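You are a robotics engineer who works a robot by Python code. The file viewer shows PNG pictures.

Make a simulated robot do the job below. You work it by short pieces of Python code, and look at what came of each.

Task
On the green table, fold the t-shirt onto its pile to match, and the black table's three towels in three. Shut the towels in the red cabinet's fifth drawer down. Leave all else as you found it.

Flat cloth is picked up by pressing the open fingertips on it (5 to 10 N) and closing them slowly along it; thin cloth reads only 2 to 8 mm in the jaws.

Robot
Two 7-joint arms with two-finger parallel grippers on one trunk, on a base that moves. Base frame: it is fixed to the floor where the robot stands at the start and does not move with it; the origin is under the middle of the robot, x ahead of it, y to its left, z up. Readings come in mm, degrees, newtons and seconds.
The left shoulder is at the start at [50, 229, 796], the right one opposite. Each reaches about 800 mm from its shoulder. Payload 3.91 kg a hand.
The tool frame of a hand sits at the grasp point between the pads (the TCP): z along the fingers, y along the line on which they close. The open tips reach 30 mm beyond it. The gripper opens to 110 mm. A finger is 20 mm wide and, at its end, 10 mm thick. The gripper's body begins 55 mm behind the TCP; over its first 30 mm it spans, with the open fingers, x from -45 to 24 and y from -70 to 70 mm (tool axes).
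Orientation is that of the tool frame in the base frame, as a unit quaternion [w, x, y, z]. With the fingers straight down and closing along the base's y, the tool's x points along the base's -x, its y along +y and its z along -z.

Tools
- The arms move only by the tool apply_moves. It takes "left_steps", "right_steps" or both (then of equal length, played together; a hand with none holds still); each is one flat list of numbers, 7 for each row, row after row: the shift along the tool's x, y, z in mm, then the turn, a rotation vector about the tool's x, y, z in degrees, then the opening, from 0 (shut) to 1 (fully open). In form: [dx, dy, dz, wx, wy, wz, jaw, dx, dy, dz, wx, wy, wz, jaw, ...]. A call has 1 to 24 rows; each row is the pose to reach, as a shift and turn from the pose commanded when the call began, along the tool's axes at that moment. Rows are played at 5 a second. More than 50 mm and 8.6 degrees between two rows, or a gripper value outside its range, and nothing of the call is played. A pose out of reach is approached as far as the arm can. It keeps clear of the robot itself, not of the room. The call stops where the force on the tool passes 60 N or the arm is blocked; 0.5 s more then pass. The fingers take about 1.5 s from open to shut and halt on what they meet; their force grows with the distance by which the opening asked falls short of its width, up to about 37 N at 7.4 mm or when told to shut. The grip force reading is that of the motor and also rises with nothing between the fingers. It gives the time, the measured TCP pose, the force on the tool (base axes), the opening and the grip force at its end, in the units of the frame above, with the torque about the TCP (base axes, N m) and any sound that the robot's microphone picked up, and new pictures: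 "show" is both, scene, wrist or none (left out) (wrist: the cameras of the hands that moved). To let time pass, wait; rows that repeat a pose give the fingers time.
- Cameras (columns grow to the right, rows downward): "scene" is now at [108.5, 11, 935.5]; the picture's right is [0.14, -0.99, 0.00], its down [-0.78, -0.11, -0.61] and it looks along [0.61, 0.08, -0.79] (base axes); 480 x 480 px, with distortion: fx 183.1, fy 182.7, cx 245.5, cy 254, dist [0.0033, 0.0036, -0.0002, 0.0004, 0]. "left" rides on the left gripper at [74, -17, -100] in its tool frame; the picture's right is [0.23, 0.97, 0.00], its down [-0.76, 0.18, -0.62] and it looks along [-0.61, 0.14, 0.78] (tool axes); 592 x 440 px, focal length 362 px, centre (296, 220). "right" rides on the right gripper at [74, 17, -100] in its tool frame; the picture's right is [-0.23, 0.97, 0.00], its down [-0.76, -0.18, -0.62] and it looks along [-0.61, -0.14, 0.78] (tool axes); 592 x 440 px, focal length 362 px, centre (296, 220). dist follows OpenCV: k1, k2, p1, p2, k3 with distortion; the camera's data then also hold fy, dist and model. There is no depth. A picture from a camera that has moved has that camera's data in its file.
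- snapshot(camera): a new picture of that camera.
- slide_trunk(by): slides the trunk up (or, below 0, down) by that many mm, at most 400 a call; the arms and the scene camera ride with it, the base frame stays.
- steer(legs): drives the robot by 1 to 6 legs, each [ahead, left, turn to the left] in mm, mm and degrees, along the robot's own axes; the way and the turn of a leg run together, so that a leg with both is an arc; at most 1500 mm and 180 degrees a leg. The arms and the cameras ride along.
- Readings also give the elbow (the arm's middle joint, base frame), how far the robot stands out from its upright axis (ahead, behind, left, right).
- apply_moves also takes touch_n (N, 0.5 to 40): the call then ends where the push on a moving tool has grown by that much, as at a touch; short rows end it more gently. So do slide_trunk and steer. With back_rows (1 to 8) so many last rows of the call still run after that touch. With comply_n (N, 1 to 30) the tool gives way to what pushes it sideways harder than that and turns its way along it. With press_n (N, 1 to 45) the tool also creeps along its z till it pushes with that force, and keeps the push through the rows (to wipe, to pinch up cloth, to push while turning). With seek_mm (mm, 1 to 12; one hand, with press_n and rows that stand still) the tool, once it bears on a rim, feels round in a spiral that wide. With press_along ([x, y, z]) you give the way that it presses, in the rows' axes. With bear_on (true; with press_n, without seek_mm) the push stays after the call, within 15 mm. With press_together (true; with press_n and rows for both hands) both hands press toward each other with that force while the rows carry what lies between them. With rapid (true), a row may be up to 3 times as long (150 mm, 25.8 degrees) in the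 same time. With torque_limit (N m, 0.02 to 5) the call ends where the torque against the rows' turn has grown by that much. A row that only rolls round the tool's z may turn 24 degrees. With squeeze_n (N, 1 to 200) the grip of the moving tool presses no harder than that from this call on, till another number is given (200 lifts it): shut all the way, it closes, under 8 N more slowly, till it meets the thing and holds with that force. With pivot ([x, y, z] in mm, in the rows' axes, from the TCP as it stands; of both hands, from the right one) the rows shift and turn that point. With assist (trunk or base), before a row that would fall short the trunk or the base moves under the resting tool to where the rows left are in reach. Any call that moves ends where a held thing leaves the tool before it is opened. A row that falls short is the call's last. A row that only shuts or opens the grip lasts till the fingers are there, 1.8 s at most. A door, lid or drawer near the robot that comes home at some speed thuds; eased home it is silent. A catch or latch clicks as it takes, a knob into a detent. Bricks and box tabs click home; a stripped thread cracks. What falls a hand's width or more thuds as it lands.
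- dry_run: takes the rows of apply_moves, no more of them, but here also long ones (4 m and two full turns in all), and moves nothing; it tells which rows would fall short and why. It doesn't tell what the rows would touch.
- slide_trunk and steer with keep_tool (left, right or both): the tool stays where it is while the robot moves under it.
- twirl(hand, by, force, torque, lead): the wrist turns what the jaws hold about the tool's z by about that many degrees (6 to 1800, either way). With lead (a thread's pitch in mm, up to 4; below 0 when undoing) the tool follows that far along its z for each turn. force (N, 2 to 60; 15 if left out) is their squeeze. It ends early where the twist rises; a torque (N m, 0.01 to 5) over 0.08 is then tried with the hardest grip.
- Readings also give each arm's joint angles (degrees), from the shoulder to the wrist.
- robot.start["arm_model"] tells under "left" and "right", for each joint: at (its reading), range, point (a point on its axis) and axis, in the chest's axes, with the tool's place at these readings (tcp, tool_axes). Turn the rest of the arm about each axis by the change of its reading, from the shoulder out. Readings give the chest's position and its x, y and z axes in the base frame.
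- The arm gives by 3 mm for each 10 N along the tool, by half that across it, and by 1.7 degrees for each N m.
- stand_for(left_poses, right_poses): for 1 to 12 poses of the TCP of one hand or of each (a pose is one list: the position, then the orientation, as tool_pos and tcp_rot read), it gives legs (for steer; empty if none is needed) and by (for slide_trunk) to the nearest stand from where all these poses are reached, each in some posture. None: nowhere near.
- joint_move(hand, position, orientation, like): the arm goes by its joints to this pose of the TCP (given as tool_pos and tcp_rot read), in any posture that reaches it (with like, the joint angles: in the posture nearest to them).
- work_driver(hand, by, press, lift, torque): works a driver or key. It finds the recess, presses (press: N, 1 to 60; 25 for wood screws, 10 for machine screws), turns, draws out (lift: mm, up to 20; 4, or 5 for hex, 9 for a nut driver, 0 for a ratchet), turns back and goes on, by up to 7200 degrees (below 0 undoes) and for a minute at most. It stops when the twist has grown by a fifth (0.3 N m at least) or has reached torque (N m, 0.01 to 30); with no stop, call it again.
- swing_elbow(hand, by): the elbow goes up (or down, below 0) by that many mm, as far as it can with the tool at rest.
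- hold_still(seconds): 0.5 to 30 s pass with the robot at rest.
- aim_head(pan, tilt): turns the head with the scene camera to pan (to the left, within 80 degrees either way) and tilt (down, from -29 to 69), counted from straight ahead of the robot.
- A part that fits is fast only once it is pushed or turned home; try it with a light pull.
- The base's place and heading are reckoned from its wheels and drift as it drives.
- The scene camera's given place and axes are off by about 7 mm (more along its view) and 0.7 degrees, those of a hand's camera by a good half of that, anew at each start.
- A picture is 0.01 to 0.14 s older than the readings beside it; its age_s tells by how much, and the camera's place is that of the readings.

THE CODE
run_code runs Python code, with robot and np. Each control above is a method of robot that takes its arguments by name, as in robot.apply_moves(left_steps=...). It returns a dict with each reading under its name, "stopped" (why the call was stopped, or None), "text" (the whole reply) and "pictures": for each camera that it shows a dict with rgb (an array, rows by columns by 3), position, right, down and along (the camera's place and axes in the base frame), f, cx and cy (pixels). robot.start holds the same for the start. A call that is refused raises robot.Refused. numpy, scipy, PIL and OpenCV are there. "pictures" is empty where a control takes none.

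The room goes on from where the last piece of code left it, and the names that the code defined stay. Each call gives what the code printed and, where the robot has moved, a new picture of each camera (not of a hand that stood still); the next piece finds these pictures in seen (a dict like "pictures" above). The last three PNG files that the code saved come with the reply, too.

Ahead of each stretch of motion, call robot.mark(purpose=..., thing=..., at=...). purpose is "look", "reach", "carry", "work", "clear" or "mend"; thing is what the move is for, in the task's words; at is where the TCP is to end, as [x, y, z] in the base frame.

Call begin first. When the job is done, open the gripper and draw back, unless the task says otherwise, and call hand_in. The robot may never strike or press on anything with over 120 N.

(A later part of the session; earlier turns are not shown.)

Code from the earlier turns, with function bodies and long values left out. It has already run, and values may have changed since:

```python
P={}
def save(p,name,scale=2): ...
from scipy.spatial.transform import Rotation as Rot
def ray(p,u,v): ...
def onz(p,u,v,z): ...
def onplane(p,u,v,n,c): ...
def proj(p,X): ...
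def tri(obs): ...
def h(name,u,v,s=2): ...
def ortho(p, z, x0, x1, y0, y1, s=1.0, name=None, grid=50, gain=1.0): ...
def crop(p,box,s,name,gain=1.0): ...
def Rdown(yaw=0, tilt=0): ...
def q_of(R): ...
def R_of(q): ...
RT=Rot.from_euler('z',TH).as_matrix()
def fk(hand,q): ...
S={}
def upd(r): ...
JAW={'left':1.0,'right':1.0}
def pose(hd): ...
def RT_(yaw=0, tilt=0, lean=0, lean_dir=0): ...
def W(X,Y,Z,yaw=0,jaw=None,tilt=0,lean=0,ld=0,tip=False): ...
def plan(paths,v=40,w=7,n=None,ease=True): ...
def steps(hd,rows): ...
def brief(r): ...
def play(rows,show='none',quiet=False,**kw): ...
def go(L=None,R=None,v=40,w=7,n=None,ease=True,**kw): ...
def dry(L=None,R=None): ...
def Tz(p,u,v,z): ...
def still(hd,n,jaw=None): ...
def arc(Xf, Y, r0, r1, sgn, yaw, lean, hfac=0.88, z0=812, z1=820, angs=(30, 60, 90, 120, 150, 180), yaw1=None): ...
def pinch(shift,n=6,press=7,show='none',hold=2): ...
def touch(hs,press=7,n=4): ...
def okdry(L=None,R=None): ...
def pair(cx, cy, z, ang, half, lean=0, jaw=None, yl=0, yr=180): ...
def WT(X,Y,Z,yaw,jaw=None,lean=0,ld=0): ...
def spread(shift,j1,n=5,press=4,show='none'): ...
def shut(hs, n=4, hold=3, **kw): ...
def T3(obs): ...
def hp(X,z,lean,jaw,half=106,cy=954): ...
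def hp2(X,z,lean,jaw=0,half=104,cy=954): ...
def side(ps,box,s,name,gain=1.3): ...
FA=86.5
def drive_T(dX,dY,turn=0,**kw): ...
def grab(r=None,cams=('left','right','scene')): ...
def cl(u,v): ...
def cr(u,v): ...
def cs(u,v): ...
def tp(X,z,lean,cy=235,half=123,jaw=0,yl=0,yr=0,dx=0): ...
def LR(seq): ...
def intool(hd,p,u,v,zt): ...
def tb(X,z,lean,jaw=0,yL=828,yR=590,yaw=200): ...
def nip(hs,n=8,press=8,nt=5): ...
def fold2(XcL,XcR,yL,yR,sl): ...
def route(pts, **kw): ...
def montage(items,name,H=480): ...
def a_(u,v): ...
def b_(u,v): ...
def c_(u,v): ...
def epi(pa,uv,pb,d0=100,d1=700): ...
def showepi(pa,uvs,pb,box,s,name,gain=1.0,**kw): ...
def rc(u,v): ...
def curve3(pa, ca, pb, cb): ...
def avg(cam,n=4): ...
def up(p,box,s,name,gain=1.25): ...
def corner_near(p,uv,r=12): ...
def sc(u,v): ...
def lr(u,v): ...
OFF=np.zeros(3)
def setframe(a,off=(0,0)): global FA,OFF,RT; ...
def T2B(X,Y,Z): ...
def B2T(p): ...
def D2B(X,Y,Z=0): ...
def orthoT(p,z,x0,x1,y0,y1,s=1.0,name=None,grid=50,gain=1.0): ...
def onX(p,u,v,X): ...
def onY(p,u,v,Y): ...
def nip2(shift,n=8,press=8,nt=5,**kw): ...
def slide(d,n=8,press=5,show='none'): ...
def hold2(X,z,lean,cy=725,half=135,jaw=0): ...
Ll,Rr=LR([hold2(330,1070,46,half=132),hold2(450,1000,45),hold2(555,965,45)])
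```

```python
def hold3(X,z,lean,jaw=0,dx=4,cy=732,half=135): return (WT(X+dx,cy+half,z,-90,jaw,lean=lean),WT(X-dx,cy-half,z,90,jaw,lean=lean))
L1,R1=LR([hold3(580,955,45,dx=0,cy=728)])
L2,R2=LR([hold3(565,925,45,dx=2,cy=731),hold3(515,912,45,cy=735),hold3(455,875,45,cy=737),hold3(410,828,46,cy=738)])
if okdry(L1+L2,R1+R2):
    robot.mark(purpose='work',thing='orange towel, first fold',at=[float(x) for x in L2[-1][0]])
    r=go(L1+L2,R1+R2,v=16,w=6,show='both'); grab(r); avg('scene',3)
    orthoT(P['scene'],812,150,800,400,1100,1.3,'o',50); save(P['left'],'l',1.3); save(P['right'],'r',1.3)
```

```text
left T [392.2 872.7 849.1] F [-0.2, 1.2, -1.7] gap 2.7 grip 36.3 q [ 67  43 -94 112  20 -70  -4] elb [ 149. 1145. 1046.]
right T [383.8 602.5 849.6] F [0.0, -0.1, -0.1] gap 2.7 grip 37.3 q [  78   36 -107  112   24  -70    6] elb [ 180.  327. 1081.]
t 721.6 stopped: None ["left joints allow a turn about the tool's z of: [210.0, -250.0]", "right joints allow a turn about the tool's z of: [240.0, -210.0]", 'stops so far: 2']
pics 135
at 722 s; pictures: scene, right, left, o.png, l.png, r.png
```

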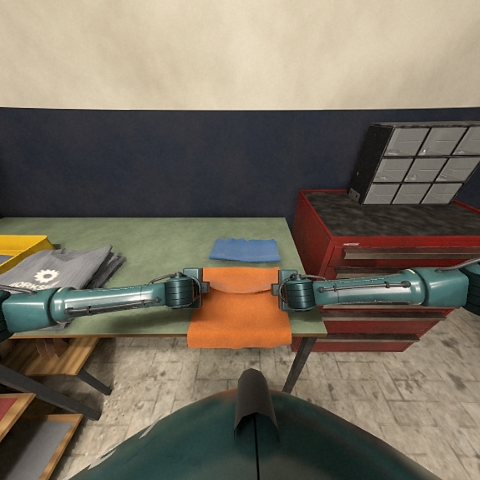

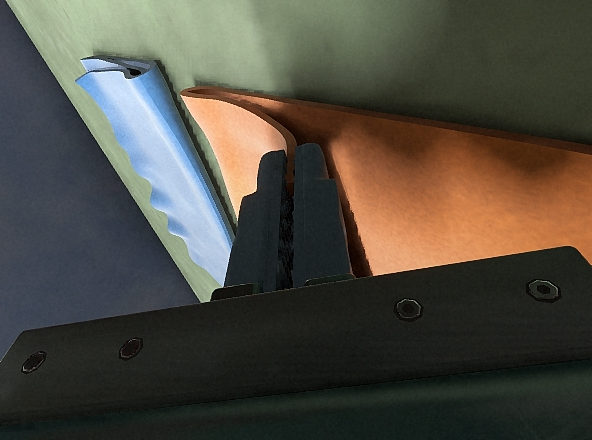

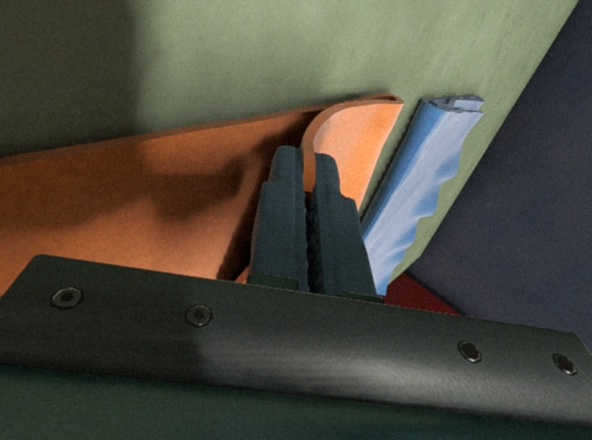

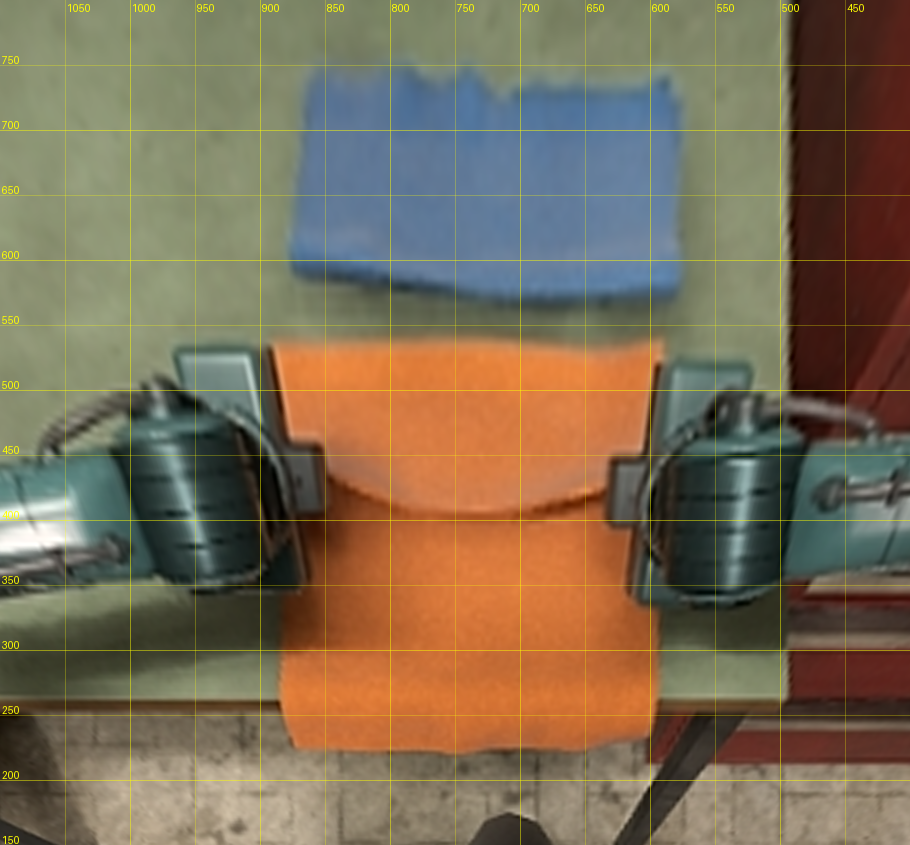

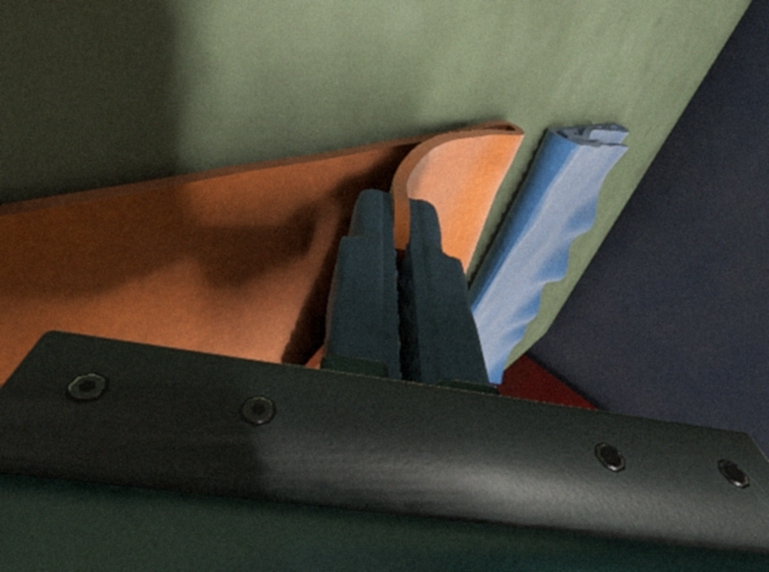

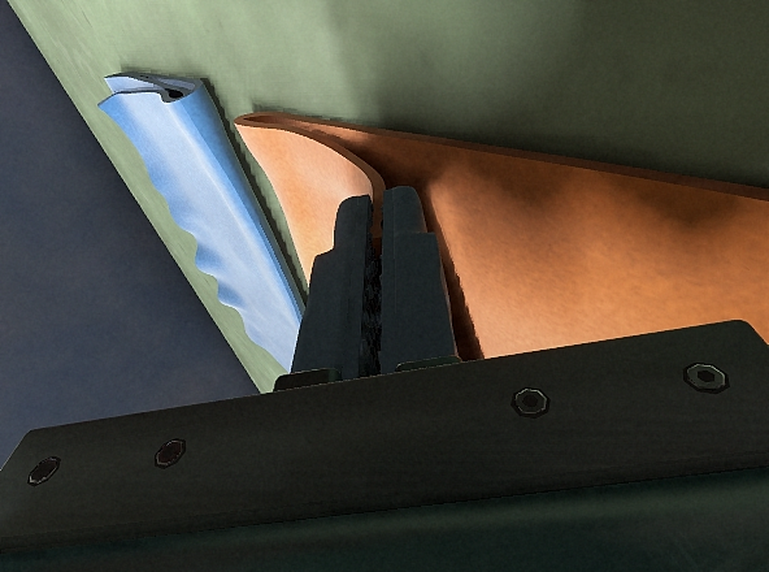

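```python
def edgeh(X,z,lean,az,jaw,yL,yR):
    # hands closing in the X-Z plane, pitched by lean, turned inward by az about the closing line
    out=[]
    for Y,yaw,s in((yL,-90,1),(yR,90,-1)):
        p,R,j=WT(X,Y,z,yaw,jaw,lean=lean); tip=p+30*R[:,2]
        R2=R@Rot.from_euler('y',-az,degrees=True).as_matrix()
        out.append((tip-30*R2[:,2],R2,jaw))
    return tuple(out)
a,b=edgeh(245,783,80,25,0.5,868,607); print(RT.T@a[1][:,2],RT.T@b[1][:,2])
rel_=[hold3(395,828,46,cy=738)]
sw=[hold3(385,830,47,0.25,cy=738),hold3(335,838,52,0.3,cy=738),edgeh(265,850,62,12,0.42,870,606),edgeh(200,820,75,22,0.5,870,606),edgeh(188,785,80,25,0.5,868,607)]
fo=[edgeh(245,783,80,25,0.5,868,607),edgeh(262,865,62,20,0,868,607),edgeh(330,925,40,12,0,870,606),edgeh(420,915,15,5,0,870,606),edgeh(478,865,3,0,0,870,606),edgeh(497,828,0,0,0,870,606),edgeh(550,830,18,0,0,870,606)]
print(okdry(*LR(rel_+sw+fo)))
```

```text
[ 0.9 -0.4 -0.2] [ 0.9  0.4 -0.2]
True
at 722 s; pictures: scene
```

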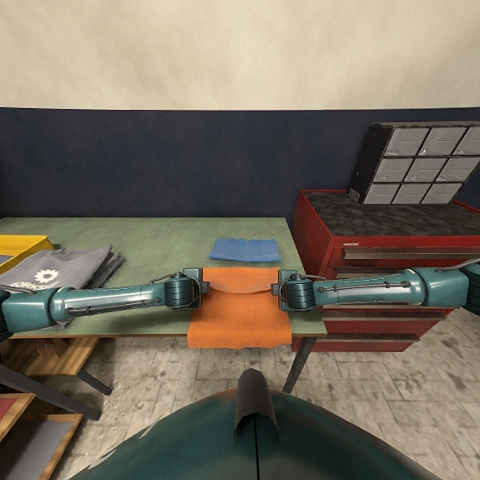

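```python
r=go(*LR(rel_),v=10,quiet=True)
robot.mark(purpose='clear',thing='orange towel',at=[float(x) for x in sw[1][0][0]])
r=go(*LR([hold3(393,829,46,0.22,cy=738)]),n=4,ease=False,quiet=True)
robot.mark(purpose='reach',thing='orange towel, near corners',at=[float(x) for x in sw[-1][0][0]])
r=go(*LR(sw[1:]),v=20,w=6,show='both'); grab(r); avg('scene',3)
orthoT(P['scene'],812,150,800,400,1100,1.3,'o',50); save(P['left'],'l',1.5); save(P['right'],'r',1.5)
```

```text
left T [160.7 880.3 789.6] F [0.5, 2.2, -3.5] gap 56.2 grip 0.1 q [  36   58 -119  123  -78  -71   34] elb [  24. 1206.  991.]
right T [160.7 594.7 790.5] F [0.3, -0.2, 0.4] gap 54.7 grip 0.1 q [  40   51 -124  123  -73  -76   30] elb [ 50. 263. 974.]
t 727.6 stopped: None ["left joints allow a turn about the tool's z of: [210.0, -70.0]", "right joints allow a turn about the tool's z of: [70.0, -210.0]", 'stops so far: 2']
pics 136
at 728 s; pictures: scene, right, left, o.png, l.png, r.png
```

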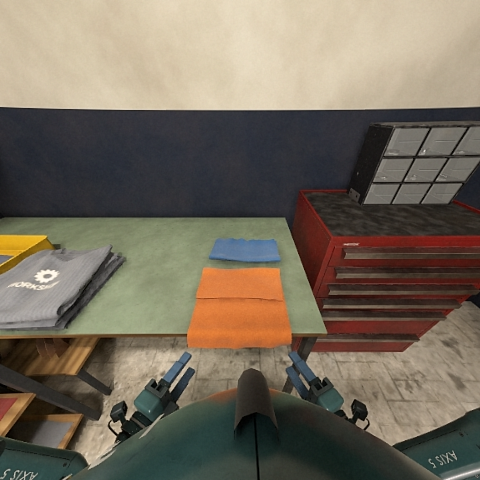

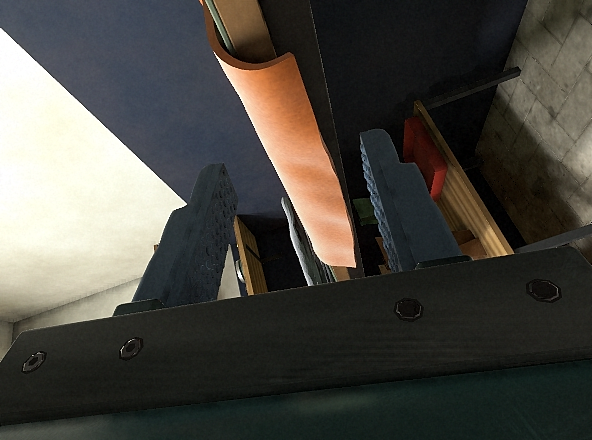

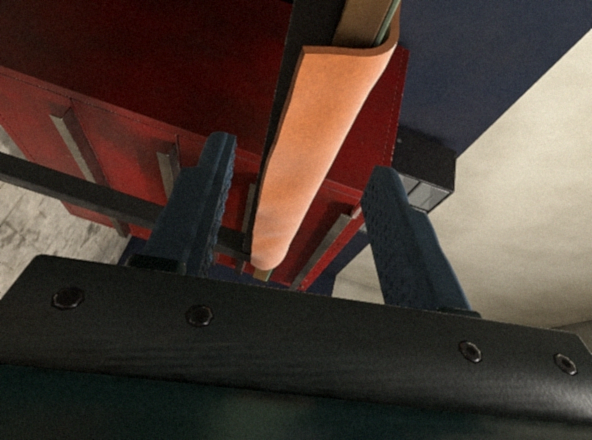

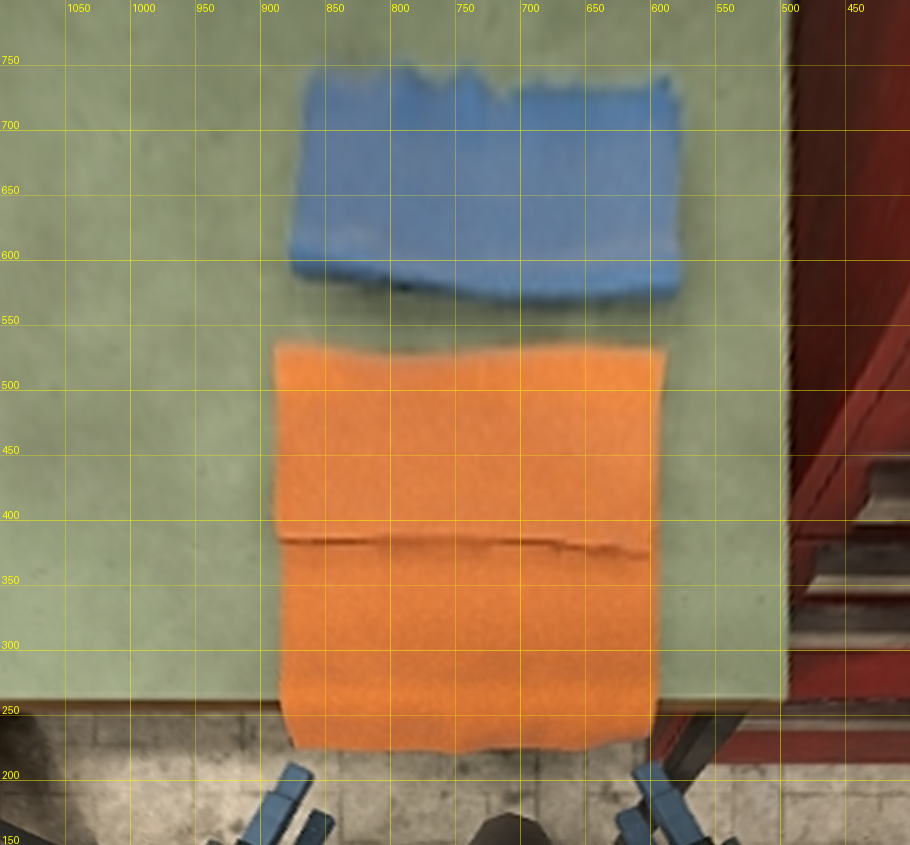

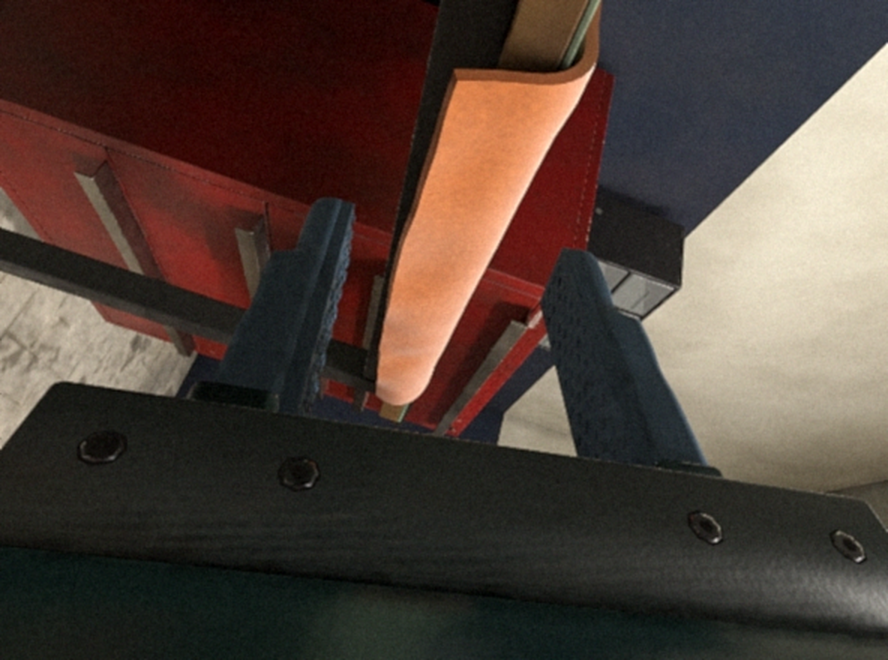

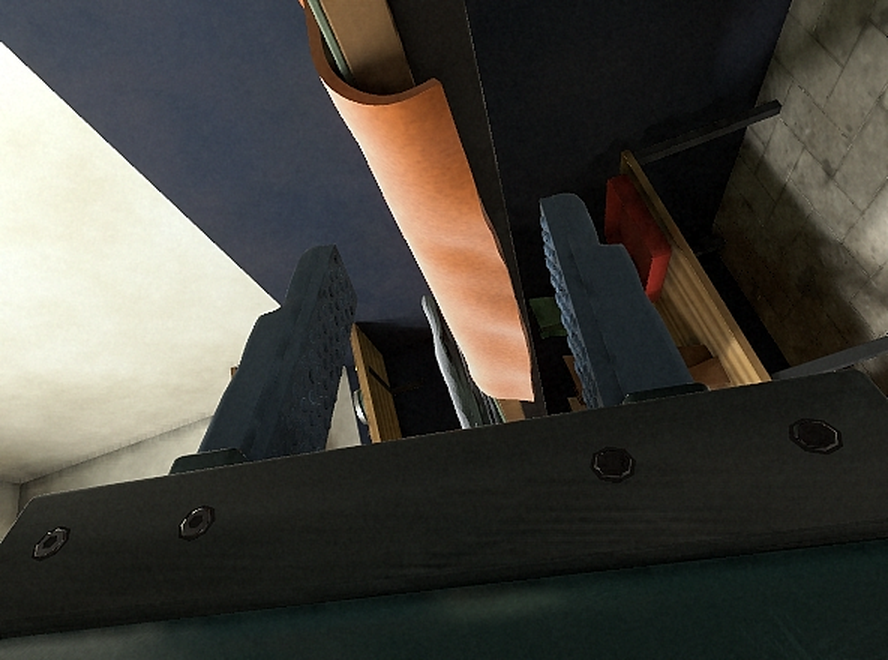

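```python
print(T3([(P['left'],303,47),(P['right'],355,267)]),T3([(P['right'],291,53),(P['left'],251,262)]))
print(T3([(P['left'],303,47),(P['scene'],187.5,347+3)]),T3([(P['right'],291,53),(P['scene'],291,344+3)]))
for uv in [(303,47),(330,49),(360,53),(382,50),(394,40),(398,20)]: print('L',onY(P['left'],*uv,884))
for uv in [(291,53),(270,64),(250,67),(230,61),(215,47),(205,20)]: print('R',onY(P['right'],*uv,594))
# table edge from two views
def plane(p,a,b):
    o,w1=ray(p,*a); _,w2=ray(p,*b); n=np.cross(w1,w2); n/=np.linalg.norm(n); return o,n
crop(P['left'],(280,0,420,110),7,'l',1.3); crop(P['right'],(190,0,330,110),7,'r',1.3)
```

```text
(array([230., 887., 768.]), [3.4, 3.4]) (array([238., 595., 774.]), [3.3, 3.3])
(array([235., 884., 771.]), [0.2, 0.2]) (array([240., 594., 771.]), [2.7, 2.7])
L [234. 884. 771.]
L [240. 884. 782.]
L [245. 884. 795.]
L [252. 884. 804.]
L [262. 884. 809.]
L [279. 884. 808.]
R [236. 594. 771.]
R [234. 594. 781.]
R [237. 594. 790.]
R [246. 594. 798.]
R [259. 594. 803.]
R [282. 594. 804.]
at 728 s; pictures: l.png, r.png
```

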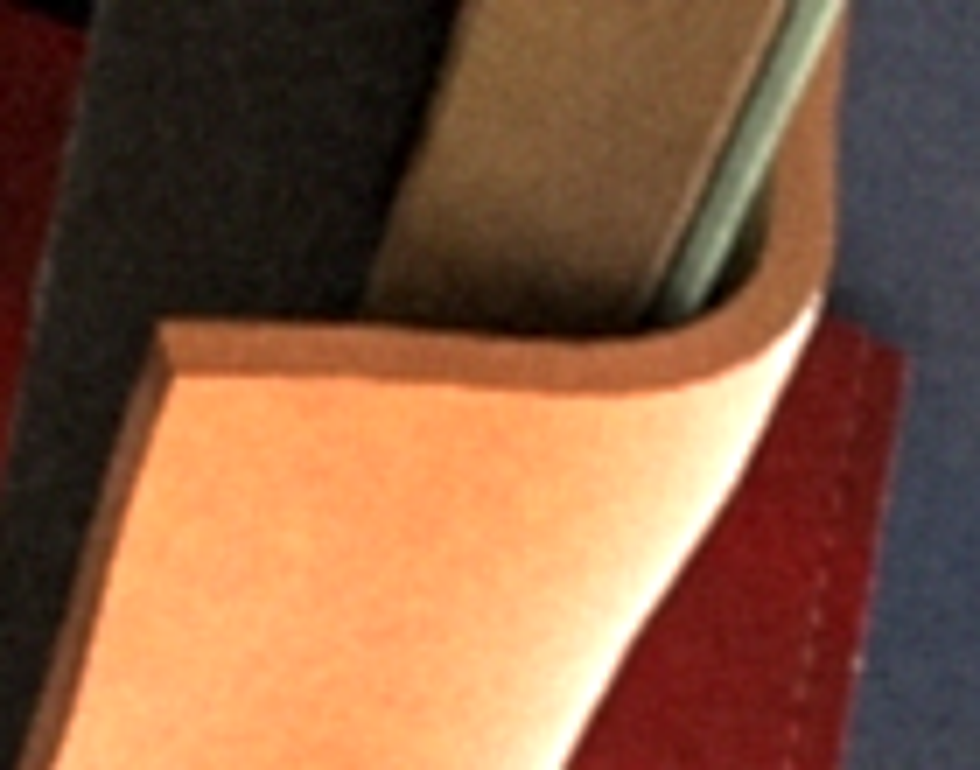

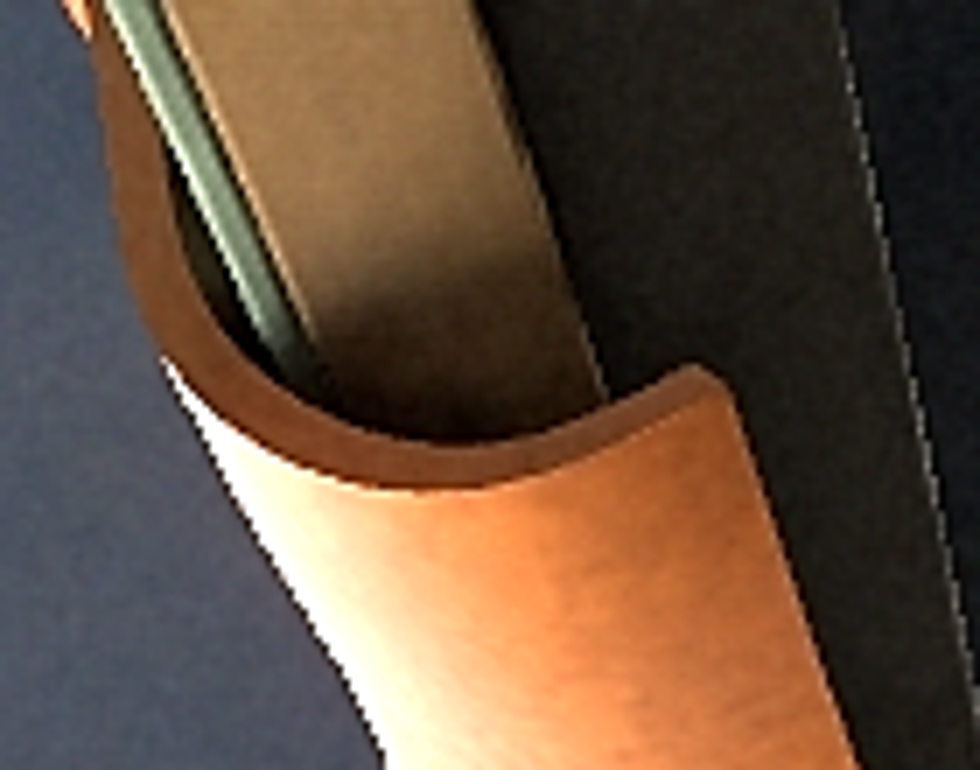

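```python
def scoop(Xl,zl,gap,lean,az=25,yL=867,yR=611,dR=-1):
    n=np.array([np.cos(np.radians(lean)),np.sin(np.radians(lean))])
    c=np.array([Xl,zl])+n*gap/2
    a,_=edgeh(c[0],c[1],lean,az,gap/110,yL,yR); _,b=edgeh(c[0]+dR,c[1],lean,az,gap/110,yL,yR)
    return (a,b)
s1=[scoop(212,757,56,92,yL=878,yR=600),scoop(247,761,56,98)]
s2=[scoop(247,773,46,98),scoop(238,787,32,96),scoop(239,797,24,92),scoop(245,802,18,88)]
if okdry(*LR(s1+s2)):
    robot.mark(purpose='reach',thing='orange towel, near corners',at=[float(x) for x in s2[-1][0][0]])
    r=go(*LR(s1),v=14,w=6,quiet=True)
    r=go(*LR(s2),n=9,show='both',touch_n=10); grab(r)
    save(P['left'],'l',1.5); save(P['right'],'r',1.5); crop(P['scene'],(160,250,330,400),5,'s')
```

```text
left T [217.8 879.7 812.4] F [0.6, 2.6, -3.5] gap 18.6 grip 0.0 q [  41   57 -115  119  -79  -69   36] elb [  40. 1202.  997.]
right T [217.4 598.6 811.8] F [0.1, -0.1, 0.2] gap 19.4 grip 0.1 q [  45   50 -119  119  -73  -74   31] elb [ 68. 268. 982.]
t 731.5 stopped: None ["left joints allow a turn about the tool's z of: [210.0, -130.0]", "right joints allow a turn about the tool's z of: [140.0, -210.0]", 'stops so far: 2']
pics 137
at 732 s; pictures: scene, right, left, l.png, r.png, s.png
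```

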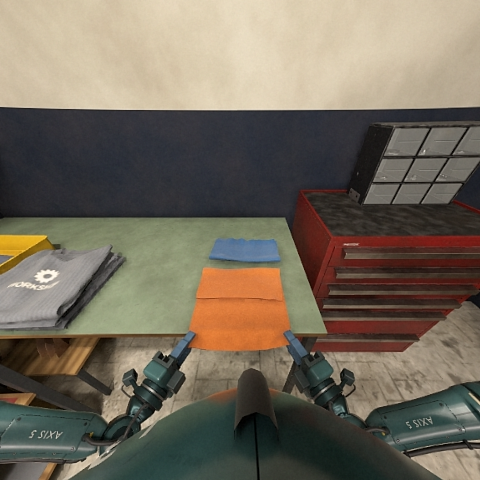

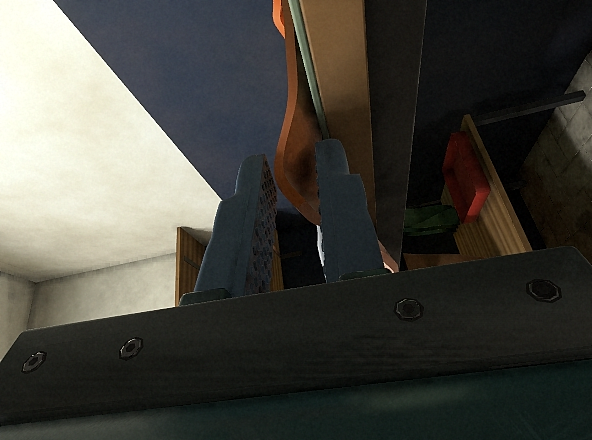

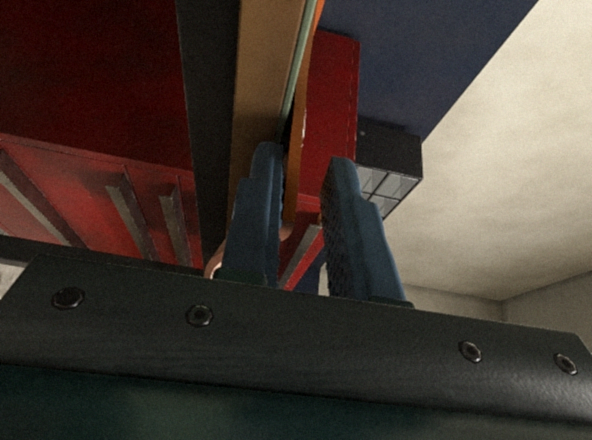

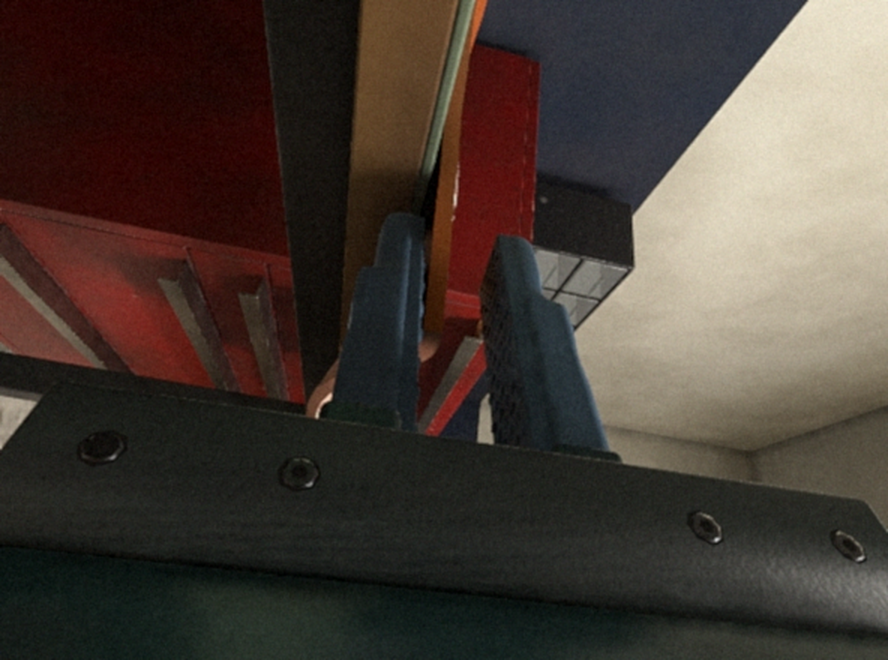

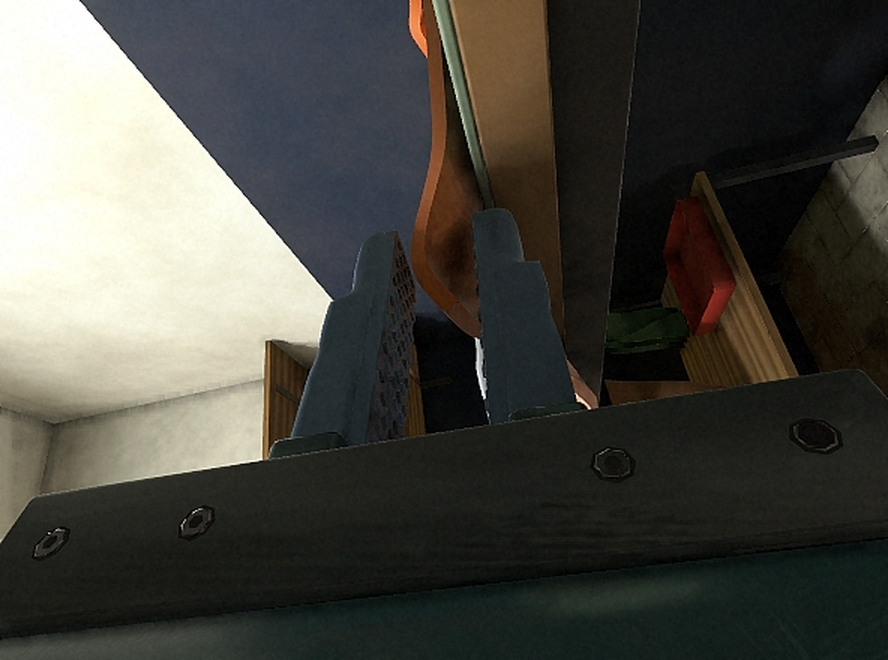

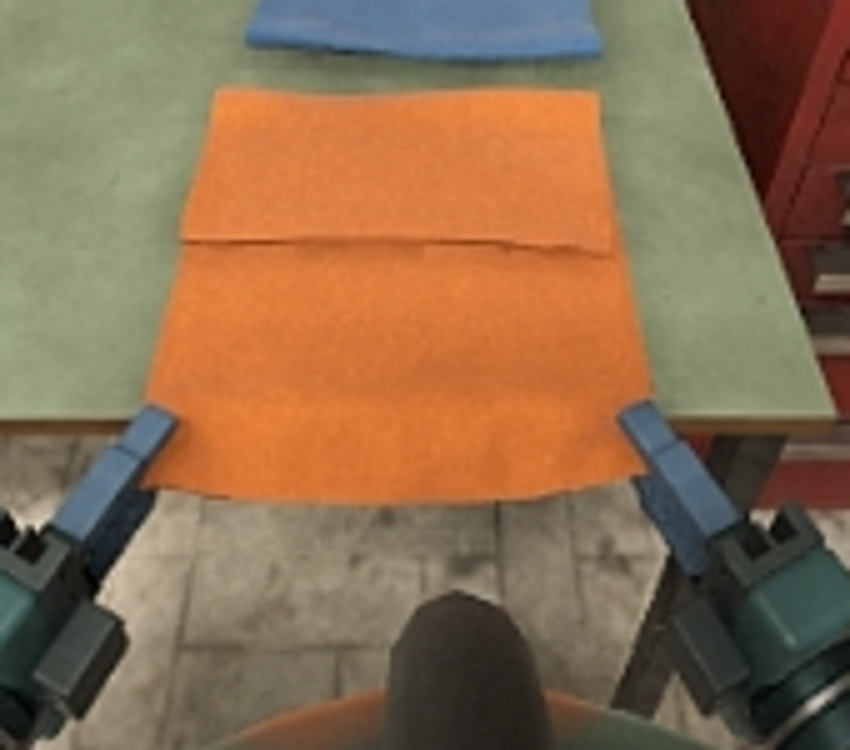

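```python
def closeon(tgt,n=3):
    rows={}
    for hd,(p,R,j) in zip(('left','right'),tgt):
        p0,R0=pose(hd); rows[hd]=[(p0+(p-p0)*min(1,(i+1)/n),R0,0.0) for i in range(n+2)]
    return play(rows)
r=closeon(scoop(245,803,3,88))
fo=[edgeh(256,850,68,25,0,867,611),edgeh(305,897,45,22,0,868,610),edgeh(370,911,22,19,0,869,609),edgeh(425,890,6,16,0,870,608),edgeh(455,853,-5,15,0,870,608),edgeh(462,830,-8,15,0,870,608)]
if min(S['left_finger_gap'],S['right_finger_gap'])>1.5 and okdry(*LR(fo)):
    robot.mark(purpose='work',thing='orange towel, second fold',at=[float(x) for x in fo[-1][0][0]])
    r=go(*LR(fo),v=17,w=6,show='both'); grab(r); avg('scene',3)
    orthoT(P['scene'],814,150,800,400,1100,1.3,'o',50); save(P['left'],'l',1.5); save(P['right'],'r',1.5)
```

```text
left T [217.8 879.9 804.6] F [0.8, 2.7, -3.3] gap 3.0 grip 37.2 q [  40   56 -114  118  -79  -69   36] elb [  41. 1200.  993.]
right T [216.7 598.8 805.8] F [0.2, -0.2, 0.5] gap 2.7 grip 36.8 q [  44   49 -119  117  -74  -74   32] elb [ 68. 270. 979.]
t 732.6 stopped: None ["left joints allow a turn about the tool's z of: [210.0, -130.0]", "right joints allow a turn about the tool's z of: [140.0, -210.0]", 'stops so far: 2']
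left T [465.8 877.6 858.5] F [-0.3, -0.4, 0.3] gap 3.0 grip 37.3 q [  86   21 -103   48  114  -77  -66] elb [ 221. 1042. 1108.]
right T [465.9 600.3 857.8] F [0.1, -0.1, 0.5] gap 2.7 grip 37.5 q [  85   16 -103   45  114  -77  -64] elb [ 226.  427. 1106.]
t 737.6 stopped: None ["left joints allow a turn about the tool's z of: [100.0, -250.0]", "right joints allow a turn about the tool's z of: [250.0, -110.0]", 'stops so far: 2']
pics 138
at 738 s; pictures: scene, right, left, o.png, l.png, r.png
```

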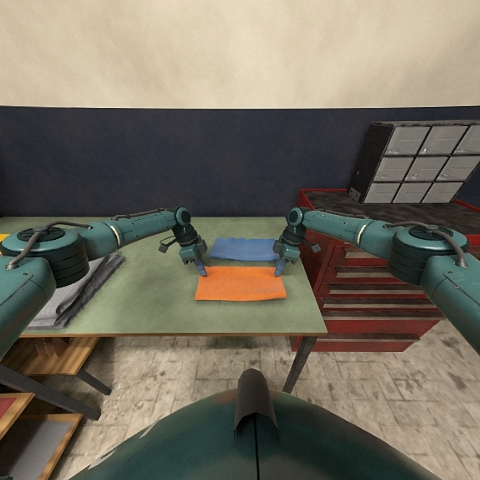

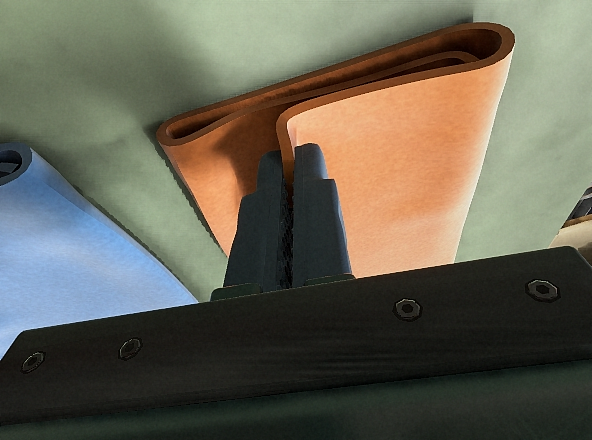

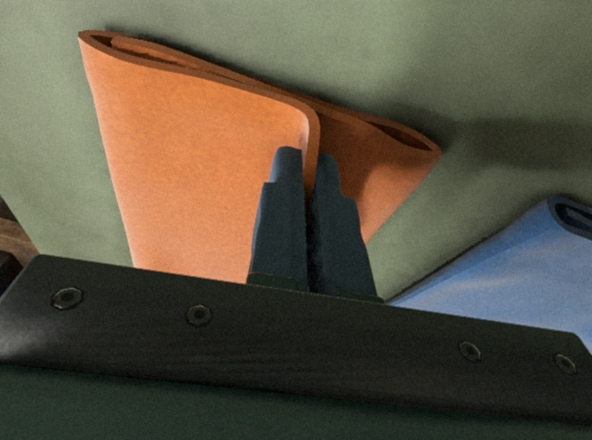

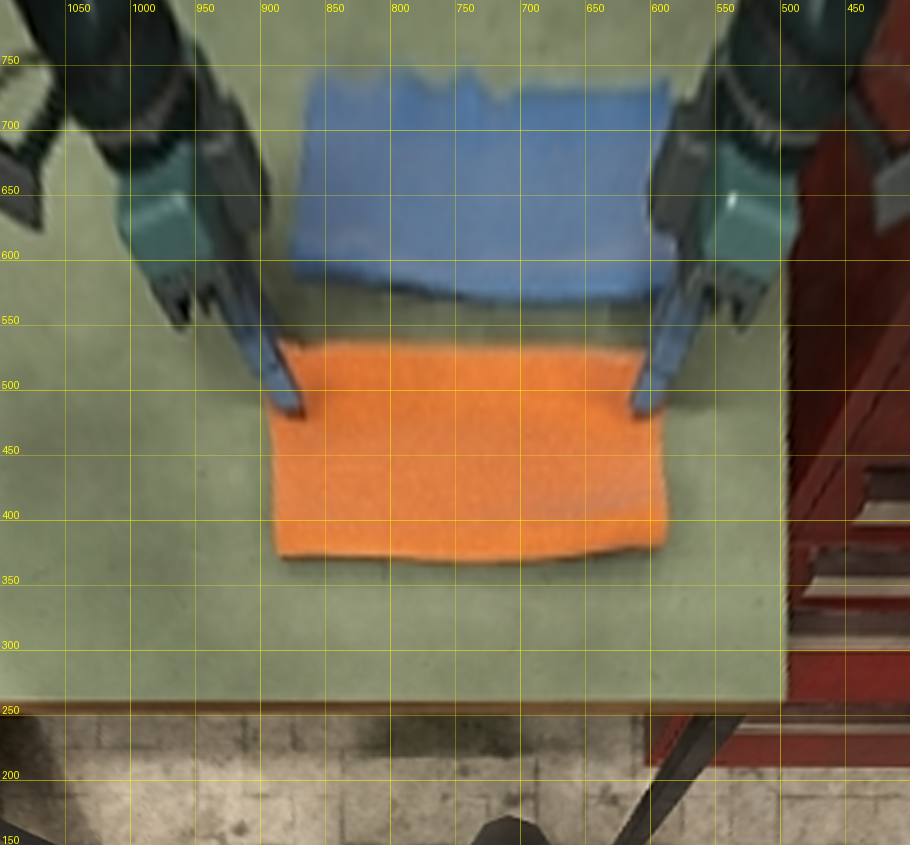

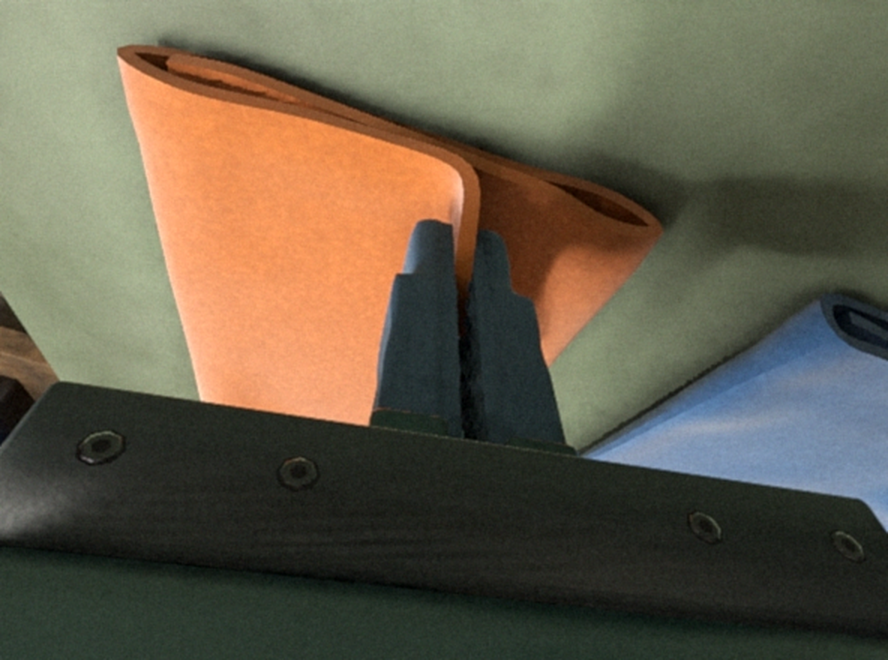

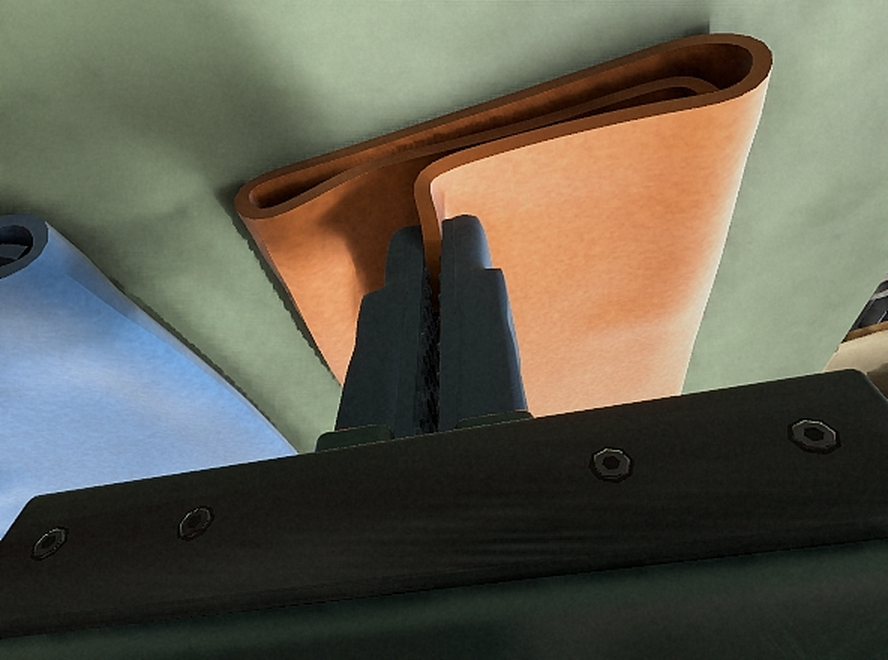

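```python
sw=[edgeh(472,830,-4,15,0.2,870,608),edgeh(505,828,8,13,0.27,871,607),edgeh(528,842,16,10,0.3,873,606),edgeh(500,930,18,4,0.36,885,606),edgeh(400,1000,18,0,0.4,900,590)]
if okdry(*LR(sw)):
    robot.mark(purpose='clear',thing='orange towel',at=[float(x) for x in sw[-1][0][0]])
    r=go(*LR(sw[:1]),n=3,ease=False,quiet=True)
    r=go(*LR(sw[1:]),v=20,w=6,show='both'); grab(r); avg('scene',3)
    orthoT(P['scene'],814,150,800,400,1100,1.3,'o',50); save(P['left'],'l',1.5); save(P['right'],'r',1.5)
```

```text
left T [ 390.   899.2 1028. ] F [-0.2, 0.6, 0.1] gap 42.6 grip 0.1 q [ 116   41 -111  102   93  -74  -30] elb [ 150. 1139. 1237.]
right T [ 390.6  589.3 1028.6] F [0.1, -0.1, 0.0] gap 42.6 grip 0.1 q [ 117   33 -112  100   95  -72  -26] elb [ 168.  339. 1250.]
t 742.4 stopped: None ["left joints allow a turn about the tool's z of: [140.0, -200.0]", "right joints allow a turn about the tool's z of: [210.0, -140.0]", 'stops so far: 2']
pics 139
at 742 s; pictures: scene, right, left, o.png, l.png, r.png
```

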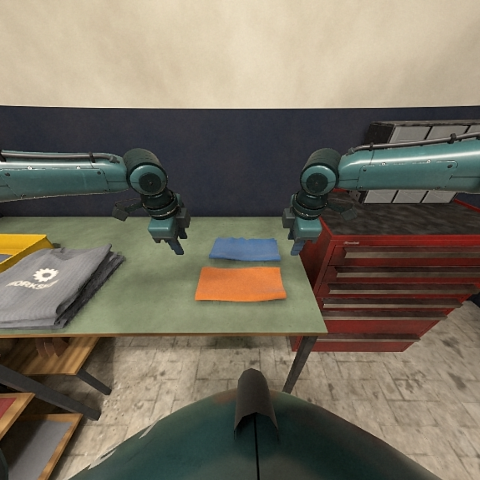

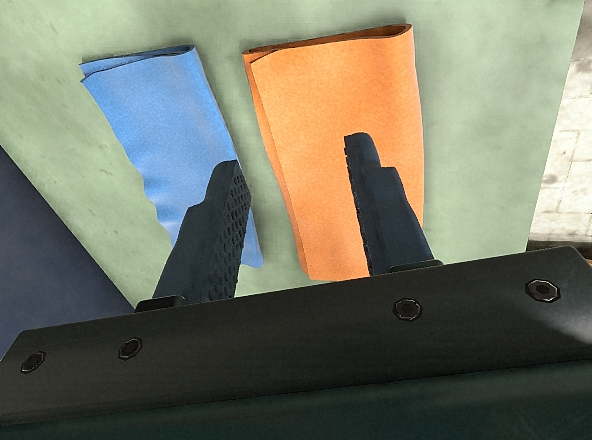

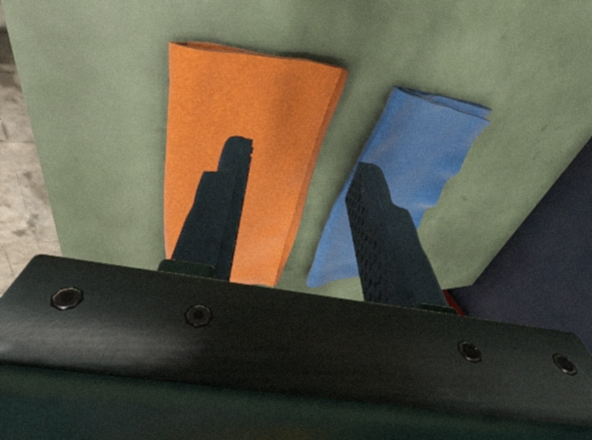

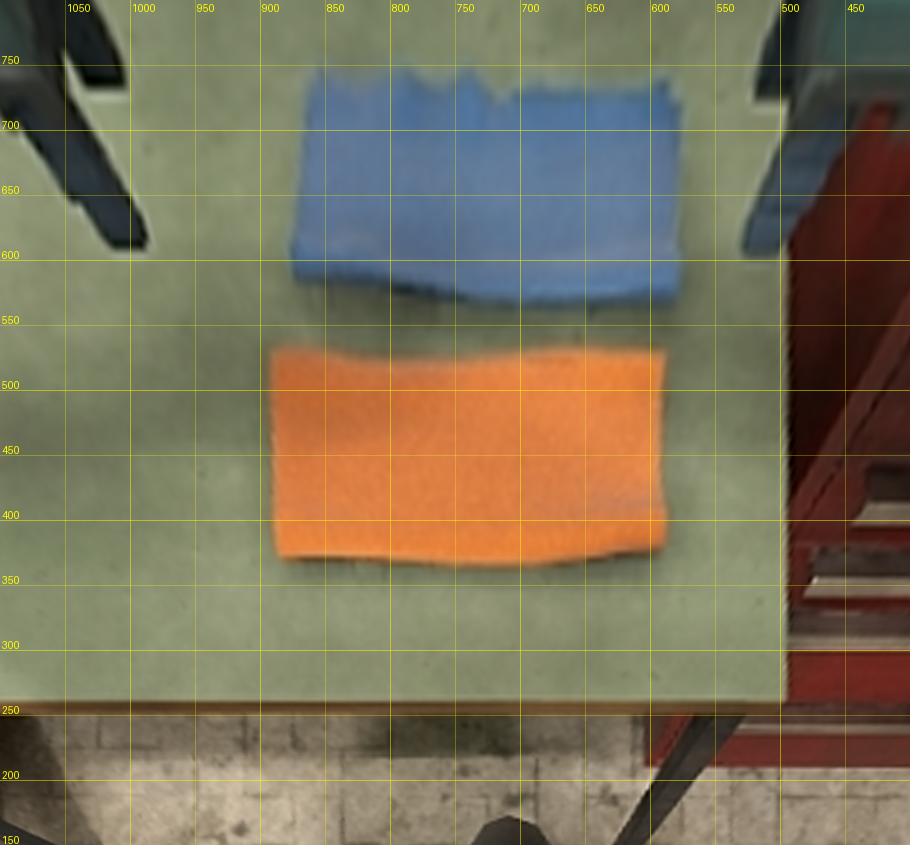

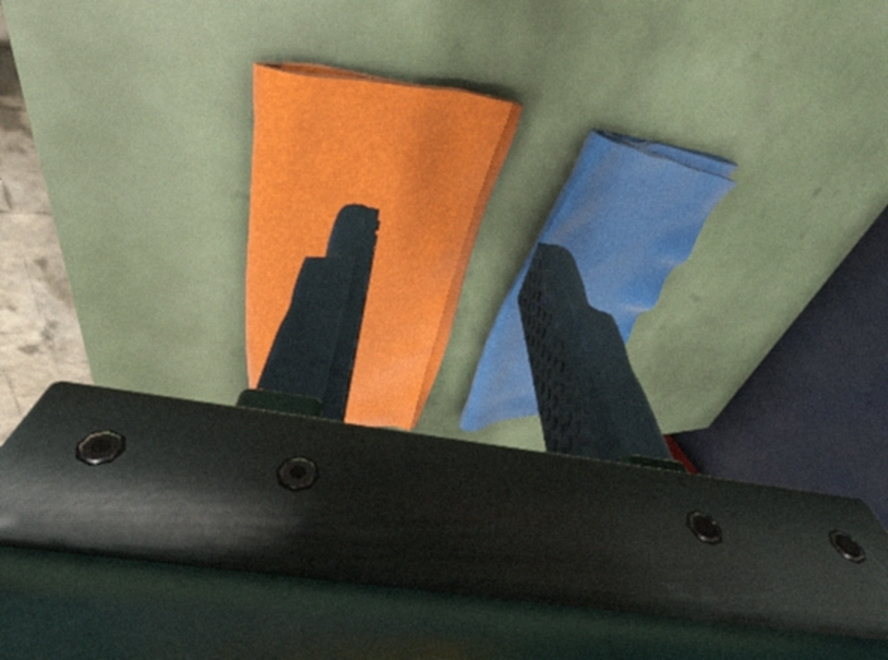

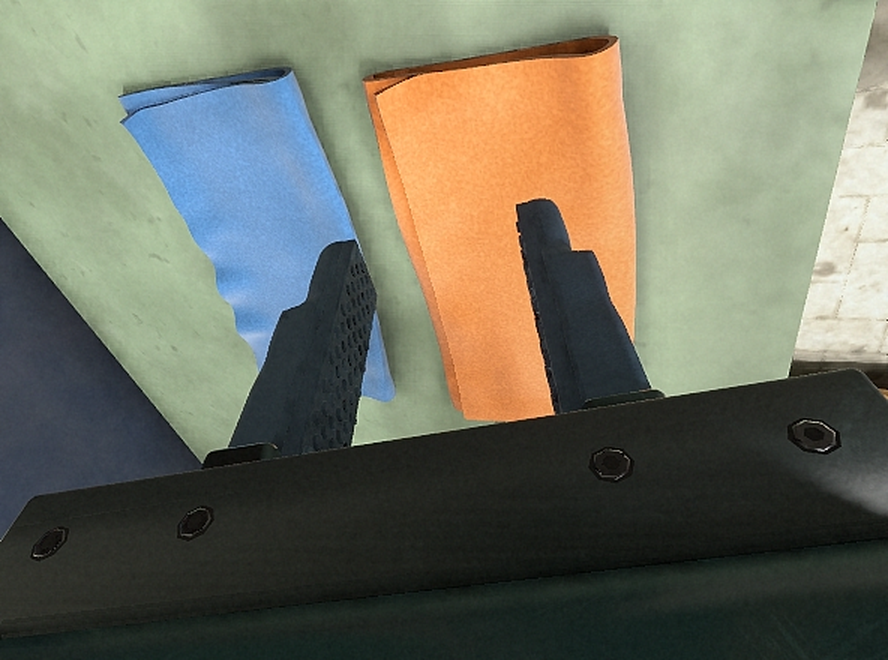

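```python
setframe(86.5)
q=P['scene132']
for uv in [(97,432),(55,425),(20,420),(65,480)]:
    print(uv,[Tz(q,*uv,z).round() for z in(0,250,450)])
orthoT(P['scene118'],825,1480,1900,330,720,2.2,'o',50)
crop(P['scene118'],(55,265,165,355),9,'c')
crop(q,(0,280,160,480),4,'d')
setframe(84.6,(-9,-29)); print(B2T(list(S['robot x, y, heading'][:2])+[0]),S['robot x, y, heading'][2]-FA)
```

```text
(97, 432) [array([1373.,  909.,    0.]), array([1337.,  763.,  250.]), array([1308.,  646.,  450.])]
(55, 425) [array([1408., 1167.,   -0.]), array([1366.,  977.,  250.]), array([1332.,  824.,  450.])]
(20, 420) [array([1435., 1386.,    0.]), array([1388., 1158.,  250.]), array([1351.,  975.,  450.])]
(65, 480) [array([1211.,  954.,    0.]), array([1203.,  800.,  250.]), array([1197.,  678.,  450.])]
[718.7 122.3   0. ] -90.1
at 742 s; pictures: o.png, c.png, d.png
```

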